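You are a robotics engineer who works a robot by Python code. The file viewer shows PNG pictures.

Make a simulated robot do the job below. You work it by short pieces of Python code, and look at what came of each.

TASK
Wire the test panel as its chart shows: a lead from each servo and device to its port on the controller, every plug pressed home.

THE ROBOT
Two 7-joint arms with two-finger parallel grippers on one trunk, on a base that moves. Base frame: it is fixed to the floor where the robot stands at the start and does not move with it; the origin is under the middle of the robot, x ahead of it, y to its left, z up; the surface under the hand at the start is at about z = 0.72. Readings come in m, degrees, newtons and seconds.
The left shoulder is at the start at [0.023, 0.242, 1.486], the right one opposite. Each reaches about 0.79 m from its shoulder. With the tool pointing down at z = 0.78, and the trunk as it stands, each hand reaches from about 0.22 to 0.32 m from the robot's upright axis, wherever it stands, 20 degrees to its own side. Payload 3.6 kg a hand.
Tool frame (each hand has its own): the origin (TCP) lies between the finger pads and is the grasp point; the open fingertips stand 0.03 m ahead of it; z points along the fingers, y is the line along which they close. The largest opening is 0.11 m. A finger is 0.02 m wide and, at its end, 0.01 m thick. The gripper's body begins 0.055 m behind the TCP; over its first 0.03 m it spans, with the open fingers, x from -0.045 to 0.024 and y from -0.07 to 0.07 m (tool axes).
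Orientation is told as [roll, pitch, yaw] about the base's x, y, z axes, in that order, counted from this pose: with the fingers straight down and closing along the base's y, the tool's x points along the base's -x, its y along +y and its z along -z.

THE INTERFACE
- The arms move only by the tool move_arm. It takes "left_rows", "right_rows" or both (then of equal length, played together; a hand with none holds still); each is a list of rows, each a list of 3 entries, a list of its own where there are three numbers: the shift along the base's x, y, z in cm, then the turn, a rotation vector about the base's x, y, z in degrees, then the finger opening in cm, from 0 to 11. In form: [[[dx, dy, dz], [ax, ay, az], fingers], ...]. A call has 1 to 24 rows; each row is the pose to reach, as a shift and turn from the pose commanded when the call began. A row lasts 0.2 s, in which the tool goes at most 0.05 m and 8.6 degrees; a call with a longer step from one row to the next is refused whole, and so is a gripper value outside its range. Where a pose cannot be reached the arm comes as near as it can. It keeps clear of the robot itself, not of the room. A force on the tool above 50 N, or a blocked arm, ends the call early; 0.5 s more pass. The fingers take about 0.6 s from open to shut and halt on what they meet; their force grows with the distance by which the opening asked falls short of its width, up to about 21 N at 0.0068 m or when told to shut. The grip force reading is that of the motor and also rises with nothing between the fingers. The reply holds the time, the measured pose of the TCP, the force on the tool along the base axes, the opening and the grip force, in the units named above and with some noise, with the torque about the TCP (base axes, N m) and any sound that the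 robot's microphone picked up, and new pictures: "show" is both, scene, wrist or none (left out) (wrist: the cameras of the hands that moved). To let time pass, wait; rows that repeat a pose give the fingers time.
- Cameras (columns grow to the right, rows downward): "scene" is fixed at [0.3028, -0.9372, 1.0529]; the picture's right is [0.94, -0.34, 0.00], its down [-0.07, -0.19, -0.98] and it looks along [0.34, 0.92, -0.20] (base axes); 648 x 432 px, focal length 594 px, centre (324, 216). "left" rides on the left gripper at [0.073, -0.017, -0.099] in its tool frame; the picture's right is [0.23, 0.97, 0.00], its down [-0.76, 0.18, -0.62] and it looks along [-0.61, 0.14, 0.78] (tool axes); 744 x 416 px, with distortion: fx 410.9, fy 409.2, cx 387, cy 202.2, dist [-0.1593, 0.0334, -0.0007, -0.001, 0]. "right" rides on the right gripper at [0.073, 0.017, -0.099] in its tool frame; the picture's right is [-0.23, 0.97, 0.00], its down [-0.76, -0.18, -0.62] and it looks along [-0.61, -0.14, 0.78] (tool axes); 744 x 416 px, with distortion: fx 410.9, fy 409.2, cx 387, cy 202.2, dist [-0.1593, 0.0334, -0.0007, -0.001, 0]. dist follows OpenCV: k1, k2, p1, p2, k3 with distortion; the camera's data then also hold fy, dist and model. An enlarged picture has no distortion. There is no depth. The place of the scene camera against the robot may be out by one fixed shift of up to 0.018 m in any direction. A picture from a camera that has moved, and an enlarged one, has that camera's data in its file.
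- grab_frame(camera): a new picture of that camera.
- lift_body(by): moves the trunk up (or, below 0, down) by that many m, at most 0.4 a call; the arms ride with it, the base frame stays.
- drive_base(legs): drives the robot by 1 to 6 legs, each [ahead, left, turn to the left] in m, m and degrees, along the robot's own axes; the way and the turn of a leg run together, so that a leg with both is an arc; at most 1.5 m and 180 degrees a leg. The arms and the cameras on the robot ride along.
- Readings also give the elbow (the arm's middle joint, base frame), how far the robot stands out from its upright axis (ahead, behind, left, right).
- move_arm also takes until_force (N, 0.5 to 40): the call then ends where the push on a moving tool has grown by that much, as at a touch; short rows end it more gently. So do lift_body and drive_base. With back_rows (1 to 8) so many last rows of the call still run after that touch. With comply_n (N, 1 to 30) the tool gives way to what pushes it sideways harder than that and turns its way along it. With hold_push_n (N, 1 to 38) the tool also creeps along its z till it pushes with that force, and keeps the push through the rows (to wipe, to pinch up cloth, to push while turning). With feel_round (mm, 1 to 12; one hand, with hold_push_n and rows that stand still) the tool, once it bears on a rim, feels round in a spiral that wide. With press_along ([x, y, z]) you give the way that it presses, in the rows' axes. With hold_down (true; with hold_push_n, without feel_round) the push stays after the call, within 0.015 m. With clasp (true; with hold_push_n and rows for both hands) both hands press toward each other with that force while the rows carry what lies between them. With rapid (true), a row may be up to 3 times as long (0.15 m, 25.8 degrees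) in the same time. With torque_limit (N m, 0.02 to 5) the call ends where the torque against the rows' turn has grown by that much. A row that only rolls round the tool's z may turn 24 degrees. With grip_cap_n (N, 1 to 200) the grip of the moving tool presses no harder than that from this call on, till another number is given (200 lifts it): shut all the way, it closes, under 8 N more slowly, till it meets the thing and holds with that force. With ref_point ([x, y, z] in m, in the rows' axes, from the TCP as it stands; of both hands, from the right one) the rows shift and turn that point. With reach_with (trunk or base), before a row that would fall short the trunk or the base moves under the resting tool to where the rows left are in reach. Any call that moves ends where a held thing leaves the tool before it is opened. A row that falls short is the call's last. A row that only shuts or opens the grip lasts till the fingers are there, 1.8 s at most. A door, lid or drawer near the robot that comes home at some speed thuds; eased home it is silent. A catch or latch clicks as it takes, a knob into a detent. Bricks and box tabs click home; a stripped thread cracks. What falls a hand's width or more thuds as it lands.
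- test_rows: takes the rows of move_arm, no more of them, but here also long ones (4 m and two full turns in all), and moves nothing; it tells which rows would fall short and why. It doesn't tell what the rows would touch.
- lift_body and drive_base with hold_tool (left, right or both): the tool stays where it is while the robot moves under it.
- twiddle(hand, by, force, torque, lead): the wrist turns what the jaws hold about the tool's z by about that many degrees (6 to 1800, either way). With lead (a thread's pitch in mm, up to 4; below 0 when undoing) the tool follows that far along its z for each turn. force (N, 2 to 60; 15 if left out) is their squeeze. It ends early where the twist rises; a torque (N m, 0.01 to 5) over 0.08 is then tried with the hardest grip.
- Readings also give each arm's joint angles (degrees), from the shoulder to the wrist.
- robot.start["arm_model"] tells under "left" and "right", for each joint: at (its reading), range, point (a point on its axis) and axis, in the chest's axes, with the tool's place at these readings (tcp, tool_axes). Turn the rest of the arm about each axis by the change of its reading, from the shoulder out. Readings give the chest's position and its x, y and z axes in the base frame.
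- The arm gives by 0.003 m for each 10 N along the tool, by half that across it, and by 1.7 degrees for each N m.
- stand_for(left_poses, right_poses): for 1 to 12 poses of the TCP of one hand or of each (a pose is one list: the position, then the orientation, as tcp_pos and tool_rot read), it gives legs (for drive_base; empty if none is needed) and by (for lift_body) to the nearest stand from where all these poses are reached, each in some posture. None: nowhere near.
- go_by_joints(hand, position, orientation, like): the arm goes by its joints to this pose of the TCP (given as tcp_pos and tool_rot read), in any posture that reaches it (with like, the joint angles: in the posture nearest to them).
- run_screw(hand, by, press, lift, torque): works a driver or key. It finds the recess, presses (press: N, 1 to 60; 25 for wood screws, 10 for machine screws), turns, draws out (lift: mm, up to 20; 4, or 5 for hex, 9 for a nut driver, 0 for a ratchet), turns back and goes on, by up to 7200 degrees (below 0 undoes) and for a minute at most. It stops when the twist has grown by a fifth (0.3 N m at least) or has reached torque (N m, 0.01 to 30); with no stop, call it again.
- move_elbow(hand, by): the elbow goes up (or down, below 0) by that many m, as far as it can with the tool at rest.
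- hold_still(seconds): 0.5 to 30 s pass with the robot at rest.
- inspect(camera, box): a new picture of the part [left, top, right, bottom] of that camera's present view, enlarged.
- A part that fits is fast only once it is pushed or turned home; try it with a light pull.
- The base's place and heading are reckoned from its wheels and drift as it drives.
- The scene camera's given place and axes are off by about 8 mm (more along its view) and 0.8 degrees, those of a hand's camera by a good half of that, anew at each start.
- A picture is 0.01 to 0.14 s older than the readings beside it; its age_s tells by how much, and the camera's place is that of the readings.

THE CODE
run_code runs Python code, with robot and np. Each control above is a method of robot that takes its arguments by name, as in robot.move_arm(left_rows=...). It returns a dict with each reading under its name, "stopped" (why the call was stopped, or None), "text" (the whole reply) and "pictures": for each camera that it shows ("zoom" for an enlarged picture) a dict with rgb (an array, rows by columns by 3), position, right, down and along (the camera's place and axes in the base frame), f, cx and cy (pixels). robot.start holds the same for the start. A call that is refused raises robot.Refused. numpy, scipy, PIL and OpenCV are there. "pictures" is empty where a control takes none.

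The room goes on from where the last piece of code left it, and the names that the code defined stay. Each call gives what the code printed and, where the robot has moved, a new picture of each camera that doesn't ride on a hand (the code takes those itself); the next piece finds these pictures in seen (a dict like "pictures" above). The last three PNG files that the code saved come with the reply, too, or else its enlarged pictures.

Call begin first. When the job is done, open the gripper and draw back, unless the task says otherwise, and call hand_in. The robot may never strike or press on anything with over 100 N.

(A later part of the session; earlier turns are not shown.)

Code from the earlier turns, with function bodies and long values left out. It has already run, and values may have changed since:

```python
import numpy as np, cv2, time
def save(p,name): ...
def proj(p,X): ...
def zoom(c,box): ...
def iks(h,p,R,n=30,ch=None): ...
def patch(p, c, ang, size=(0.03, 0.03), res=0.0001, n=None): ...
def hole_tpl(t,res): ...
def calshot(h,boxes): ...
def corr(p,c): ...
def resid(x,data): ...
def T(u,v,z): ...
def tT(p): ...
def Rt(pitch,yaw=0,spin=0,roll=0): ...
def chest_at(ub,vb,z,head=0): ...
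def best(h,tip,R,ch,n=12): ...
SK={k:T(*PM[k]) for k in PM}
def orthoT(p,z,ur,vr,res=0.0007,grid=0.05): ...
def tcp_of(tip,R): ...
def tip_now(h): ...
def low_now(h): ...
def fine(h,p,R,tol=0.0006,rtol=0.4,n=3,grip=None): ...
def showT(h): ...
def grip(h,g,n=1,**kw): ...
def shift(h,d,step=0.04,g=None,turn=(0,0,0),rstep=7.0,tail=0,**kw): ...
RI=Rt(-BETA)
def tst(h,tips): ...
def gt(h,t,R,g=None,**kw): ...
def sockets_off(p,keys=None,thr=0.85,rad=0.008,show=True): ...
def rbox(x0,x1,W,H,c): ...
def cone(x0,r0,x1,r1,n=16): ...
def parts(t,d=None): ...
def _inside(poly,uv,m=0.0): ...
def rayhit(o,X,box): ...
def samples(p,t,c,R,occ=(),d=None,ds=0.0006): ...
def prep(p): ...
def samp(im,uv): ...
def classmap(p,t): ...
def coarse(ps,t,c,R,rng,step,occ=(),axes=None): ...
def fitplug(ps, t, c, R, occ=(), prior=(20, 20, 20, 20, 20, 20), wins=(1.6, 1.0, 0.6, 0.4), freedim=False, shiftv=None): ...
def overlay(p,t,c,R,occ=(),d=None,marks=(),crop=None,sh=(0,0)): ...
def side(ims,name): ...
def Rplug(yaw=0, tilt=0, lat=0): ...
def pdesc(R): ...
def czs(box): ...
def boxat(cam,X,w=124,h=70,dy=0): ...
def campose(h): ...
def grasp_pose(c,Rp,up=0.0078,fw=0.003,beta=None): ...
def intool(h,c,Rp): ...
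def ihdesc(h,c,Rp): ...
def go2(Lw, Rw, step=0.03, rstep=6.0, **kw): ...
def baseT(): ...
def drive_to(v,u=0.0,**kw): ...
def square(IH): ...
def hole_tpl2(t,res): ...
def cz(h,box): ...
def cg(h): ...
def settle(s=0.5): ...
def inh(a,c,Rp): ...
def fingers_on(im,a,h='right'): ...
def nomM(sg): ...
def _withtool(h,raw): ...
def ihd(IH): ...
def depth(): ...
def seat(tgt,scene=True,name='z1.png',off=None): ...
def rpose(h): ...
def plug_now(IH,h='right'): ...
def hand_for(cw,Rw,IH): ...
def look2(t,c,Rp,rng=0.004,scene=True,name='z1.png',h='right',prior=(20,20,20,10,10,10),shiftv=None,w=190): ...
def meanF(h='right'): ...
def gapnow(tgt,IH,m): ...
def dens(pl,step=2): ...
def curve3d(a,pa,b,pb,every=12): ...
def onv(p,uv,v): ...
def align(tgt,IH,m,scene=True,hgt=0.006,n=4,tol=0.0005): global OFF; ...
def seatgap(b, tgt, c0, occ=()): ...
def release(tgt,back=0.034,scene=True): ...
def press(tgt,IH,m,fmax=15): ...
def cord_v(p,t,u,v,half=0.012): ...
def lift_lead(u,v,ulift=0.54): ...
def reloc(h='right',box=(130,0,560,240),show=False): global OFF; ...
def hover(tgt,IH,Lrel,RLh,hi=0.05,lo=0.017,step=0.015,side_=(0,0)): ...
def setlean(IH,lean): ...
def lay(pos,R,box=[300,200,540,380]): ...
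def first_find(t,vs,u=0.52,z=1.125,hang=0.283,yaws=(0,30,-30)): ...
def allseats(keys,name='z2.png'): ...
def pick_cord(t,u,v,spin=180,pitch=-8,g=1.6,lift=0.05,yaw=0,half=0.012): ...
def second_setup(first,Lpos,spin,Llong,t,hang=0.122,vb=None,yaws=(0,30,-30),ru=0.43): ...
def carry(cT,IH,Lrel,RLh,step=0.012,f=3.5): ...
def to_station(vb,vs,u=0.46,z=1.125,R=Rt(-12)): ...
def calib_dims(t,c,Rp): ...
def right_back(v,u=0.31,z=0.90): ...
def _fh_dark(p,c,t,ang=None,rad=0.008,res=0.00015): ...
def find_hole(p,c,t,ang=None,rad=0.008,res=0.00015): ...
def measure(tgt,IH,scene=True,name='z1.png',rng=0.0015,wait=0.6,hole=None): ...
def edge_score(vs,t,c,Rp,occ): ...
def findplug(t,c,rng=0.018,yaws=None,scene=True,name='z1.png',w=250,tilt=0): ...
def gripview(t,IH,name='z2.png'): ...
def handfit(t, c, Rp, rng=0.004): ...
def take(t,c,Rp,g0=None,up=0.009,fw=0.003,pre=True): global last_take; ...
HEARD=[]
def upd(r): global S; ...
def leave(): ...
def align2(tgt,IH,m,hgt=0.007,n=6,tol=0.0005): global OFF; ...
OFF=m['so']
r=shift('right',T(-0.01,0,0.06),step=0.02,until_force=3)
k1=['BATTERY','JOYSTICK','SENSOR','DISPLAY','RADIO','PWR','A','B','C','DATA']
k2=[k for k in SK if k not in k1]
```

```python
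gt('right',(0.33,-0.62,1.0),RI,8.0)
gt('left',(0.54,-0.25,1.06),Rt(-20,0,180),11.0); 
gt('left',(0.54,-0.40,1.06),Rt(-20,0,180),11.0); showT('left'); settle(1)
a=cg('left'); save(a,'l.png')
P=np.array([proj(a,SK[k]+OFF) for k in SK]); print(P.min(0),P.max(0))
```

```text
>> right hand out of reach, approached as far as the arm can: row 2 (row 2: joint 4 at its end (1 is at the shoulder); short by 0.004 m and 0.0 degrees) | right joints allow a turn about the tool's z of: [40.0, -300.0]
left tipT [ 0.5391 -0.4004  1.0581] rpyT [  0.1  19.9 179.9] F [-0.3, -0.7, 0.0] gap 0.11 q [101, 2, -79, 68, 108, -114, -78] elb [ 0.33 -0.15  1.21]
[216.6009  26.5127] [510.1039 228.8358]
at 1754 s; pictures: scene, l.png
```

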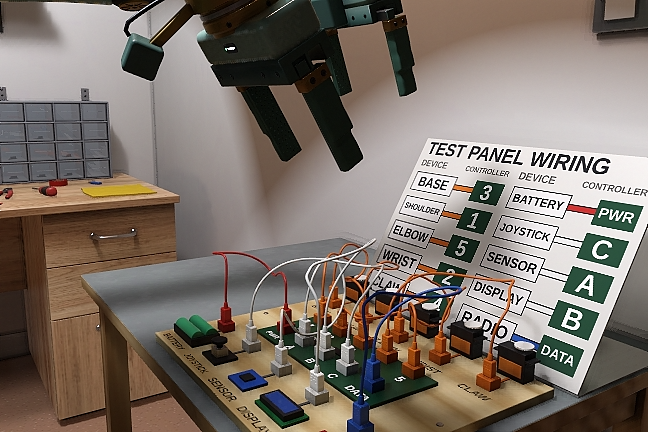

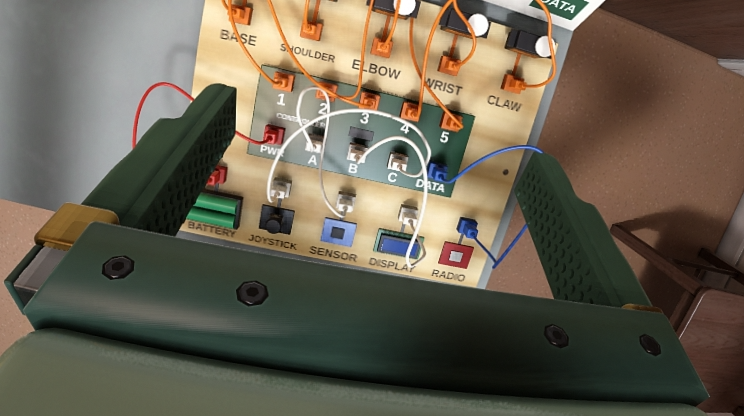

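```python
z0=cz('left',[180,60,560,290]); save(z0,'z1.png')
gt('left',(0.555,-0.40,1.06),Rt(-36,0,180),11.0); settle(1)
a=cg('left'); P=np.array([proj(a,SK[k]+OFF) for k in k2]); print(P.min(0),P.max(0))
save(cz('left',[190,30,590,255]),'z2.png')
save(czs([370,130,648,400]),'z3.png')
```

```text
[222.1193 124.3619] [488.4082 216.8556]
at 1756 s; pictures: scene, z1.png, z2.png, z3.png
```

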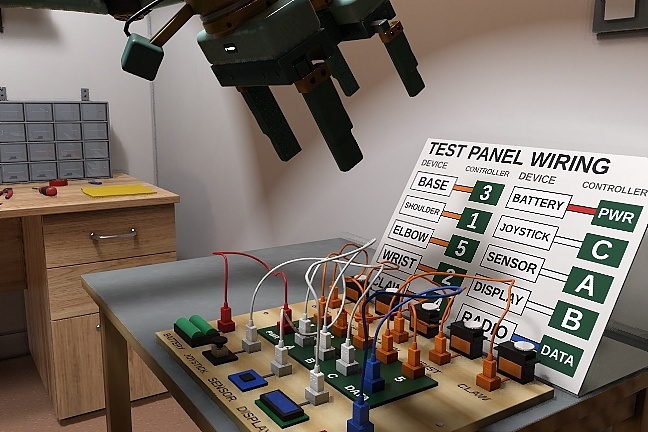

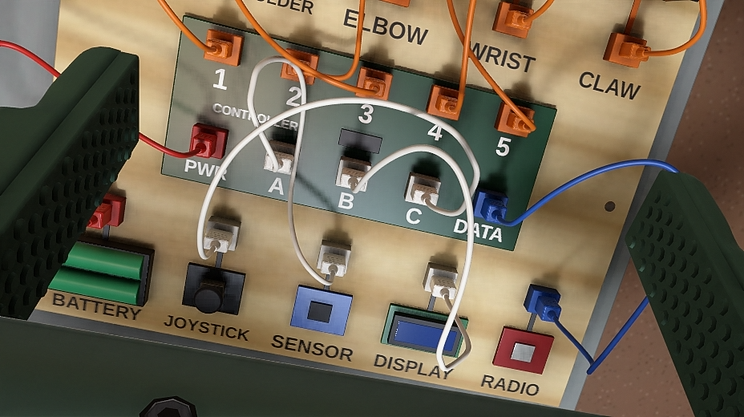

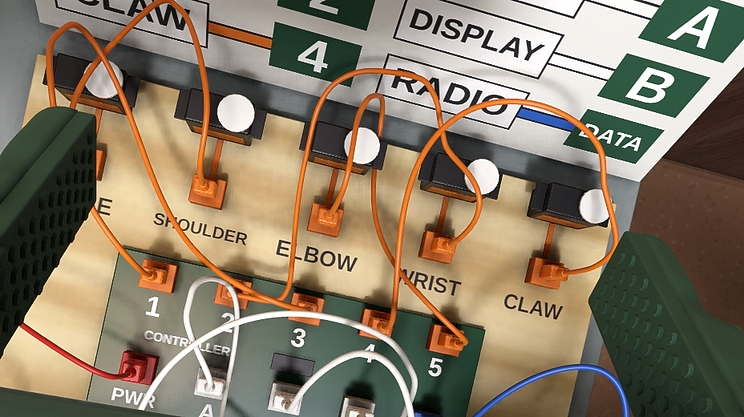

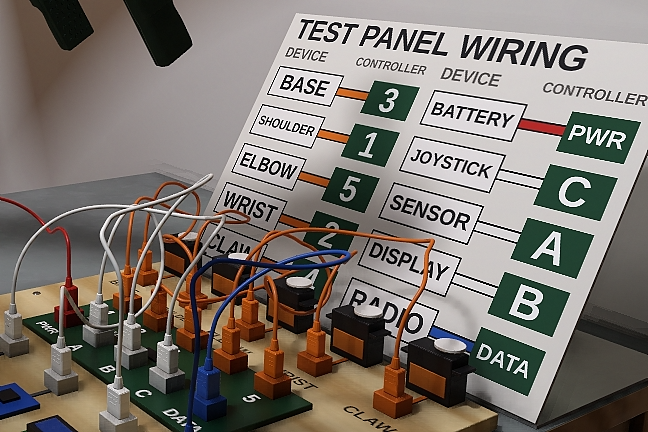

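```python
gt('left',(0.48,-0.25,1.06),Rt(-15,0,180),11.0); gt('left',(0.38,-0.08,1.04),Rt(-10,0,180),11.0)
gt('right',(0.35,-0.64,1.03),RI,11.0)
n0=len(HEARD); settle(5); showT('left'); showT('right'); print(HEARD[n0:])
allseats(k1,'z1.png'); allseats(k2,'z2.png')
```

```text
>> right hand out of reach, approached as far as the arm can: row 1 (row 1: joint 4 at its end (1 is at the shoulder); short by 0.023 m and 0.0 degrees) | right joints allow a turn about the tool's z of: [40.0, -300.0]
left tipT [ 0.3804 -0.0776  1.04  ] rpyT [  0.    9.8 179.9] F [0.1, -0.1, 0.2] gap 0.11 q [99, 67, -77, 123, 129, -117, -84] elb [0.17 0.15 1.2 ]
right tipT [ 0.3597 -0.5581  1.0038] rpyT [ -0.1 -31.7   0.3] F [0.2, -0.2, -0.6] gap 0.11 q [88, 52, -79, 144, 96, -117, 125] elb [ 0.21 -0.85  1.16]
[]
BATTERY [ 0.99 -0.4 ]; JOYSTICK [ 0.87 -0.  ]; SENSOR [0.84 0.6 ]; DISPLAY [0.88 0.1 ]; RADIO [ 0.94 -0.1 ]; PWR [ 0.91 -0.4 ]; A [0.9 0.2]; B [ 0.86 -0.6 ]; C [ 0.93 -0.8 ]; DATA [ 0.9 -0.3]; 
1 [ 0.76 -0.1 ]; 2 [ 0.91 -0.3 ]; 3 [ 0.92 -0.2 ]; 4 [ 0.93 -0.7 ]; 5 [ 0.93 -0.8 ]; BASE [ 0.91 -0.6 ]; SHOULDER [ 0.87 -0.8 ]; ELBOW [ 0.98 -0.7 ]; WRIST [ 0.98 -0.8 ]; CLAW [ 0.95 -0.4 ];
at 1765 s; pictures: scene, z1.png, z2.png
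```

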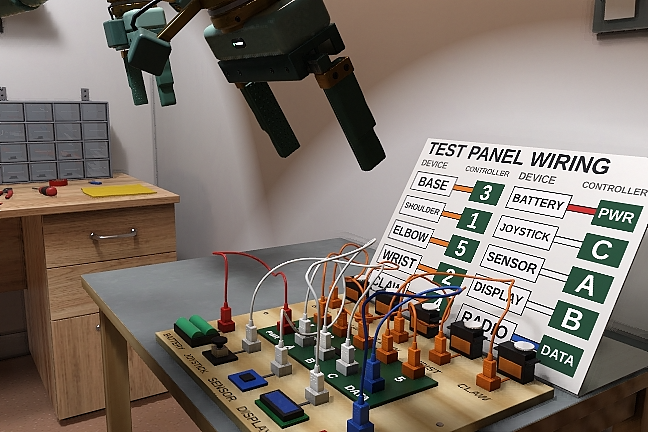

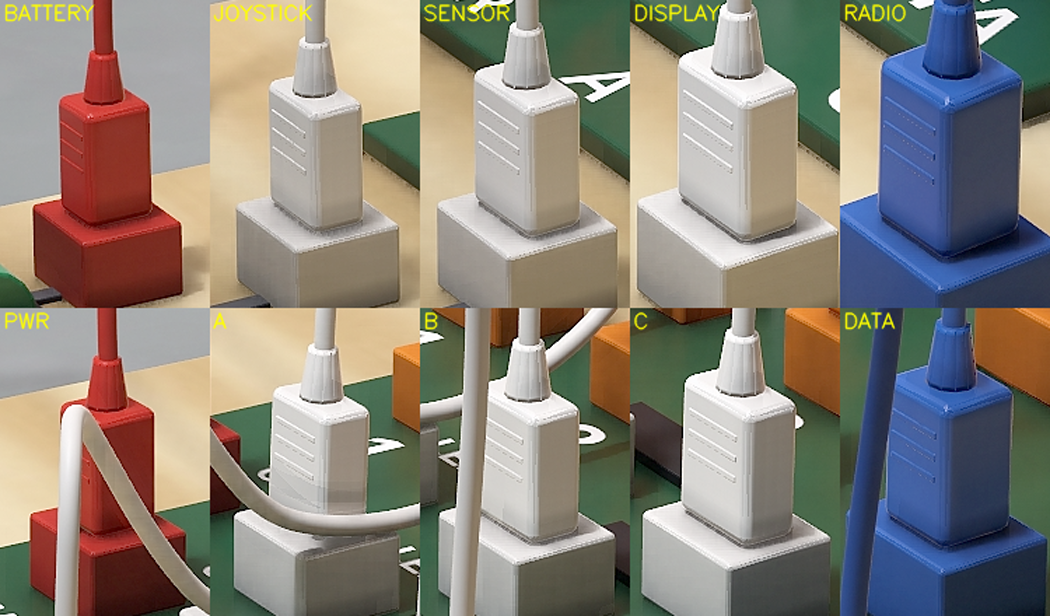

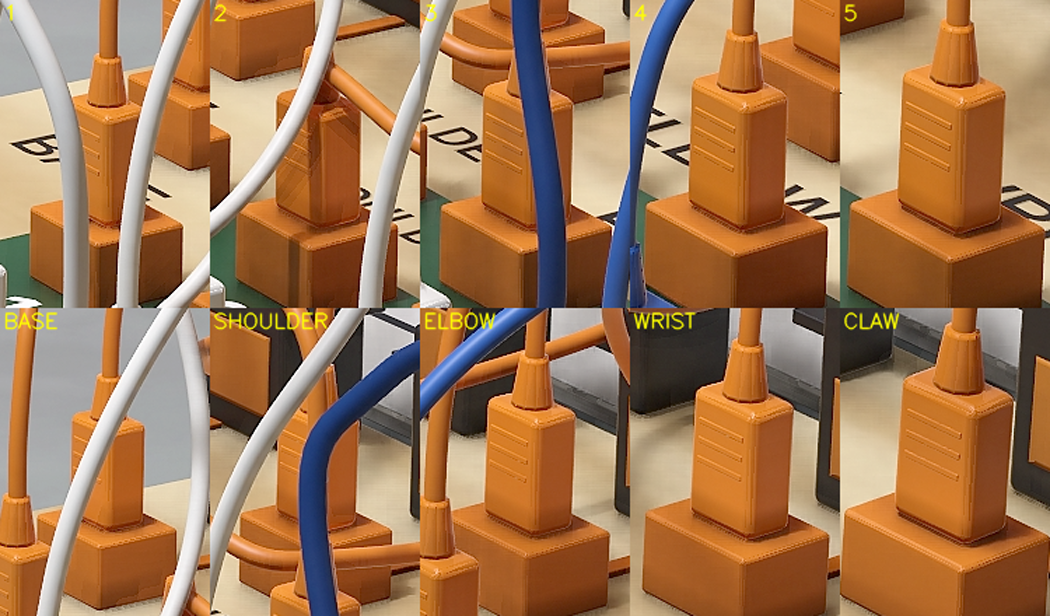

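Request:
hand_in()

```text
Handed in.
```

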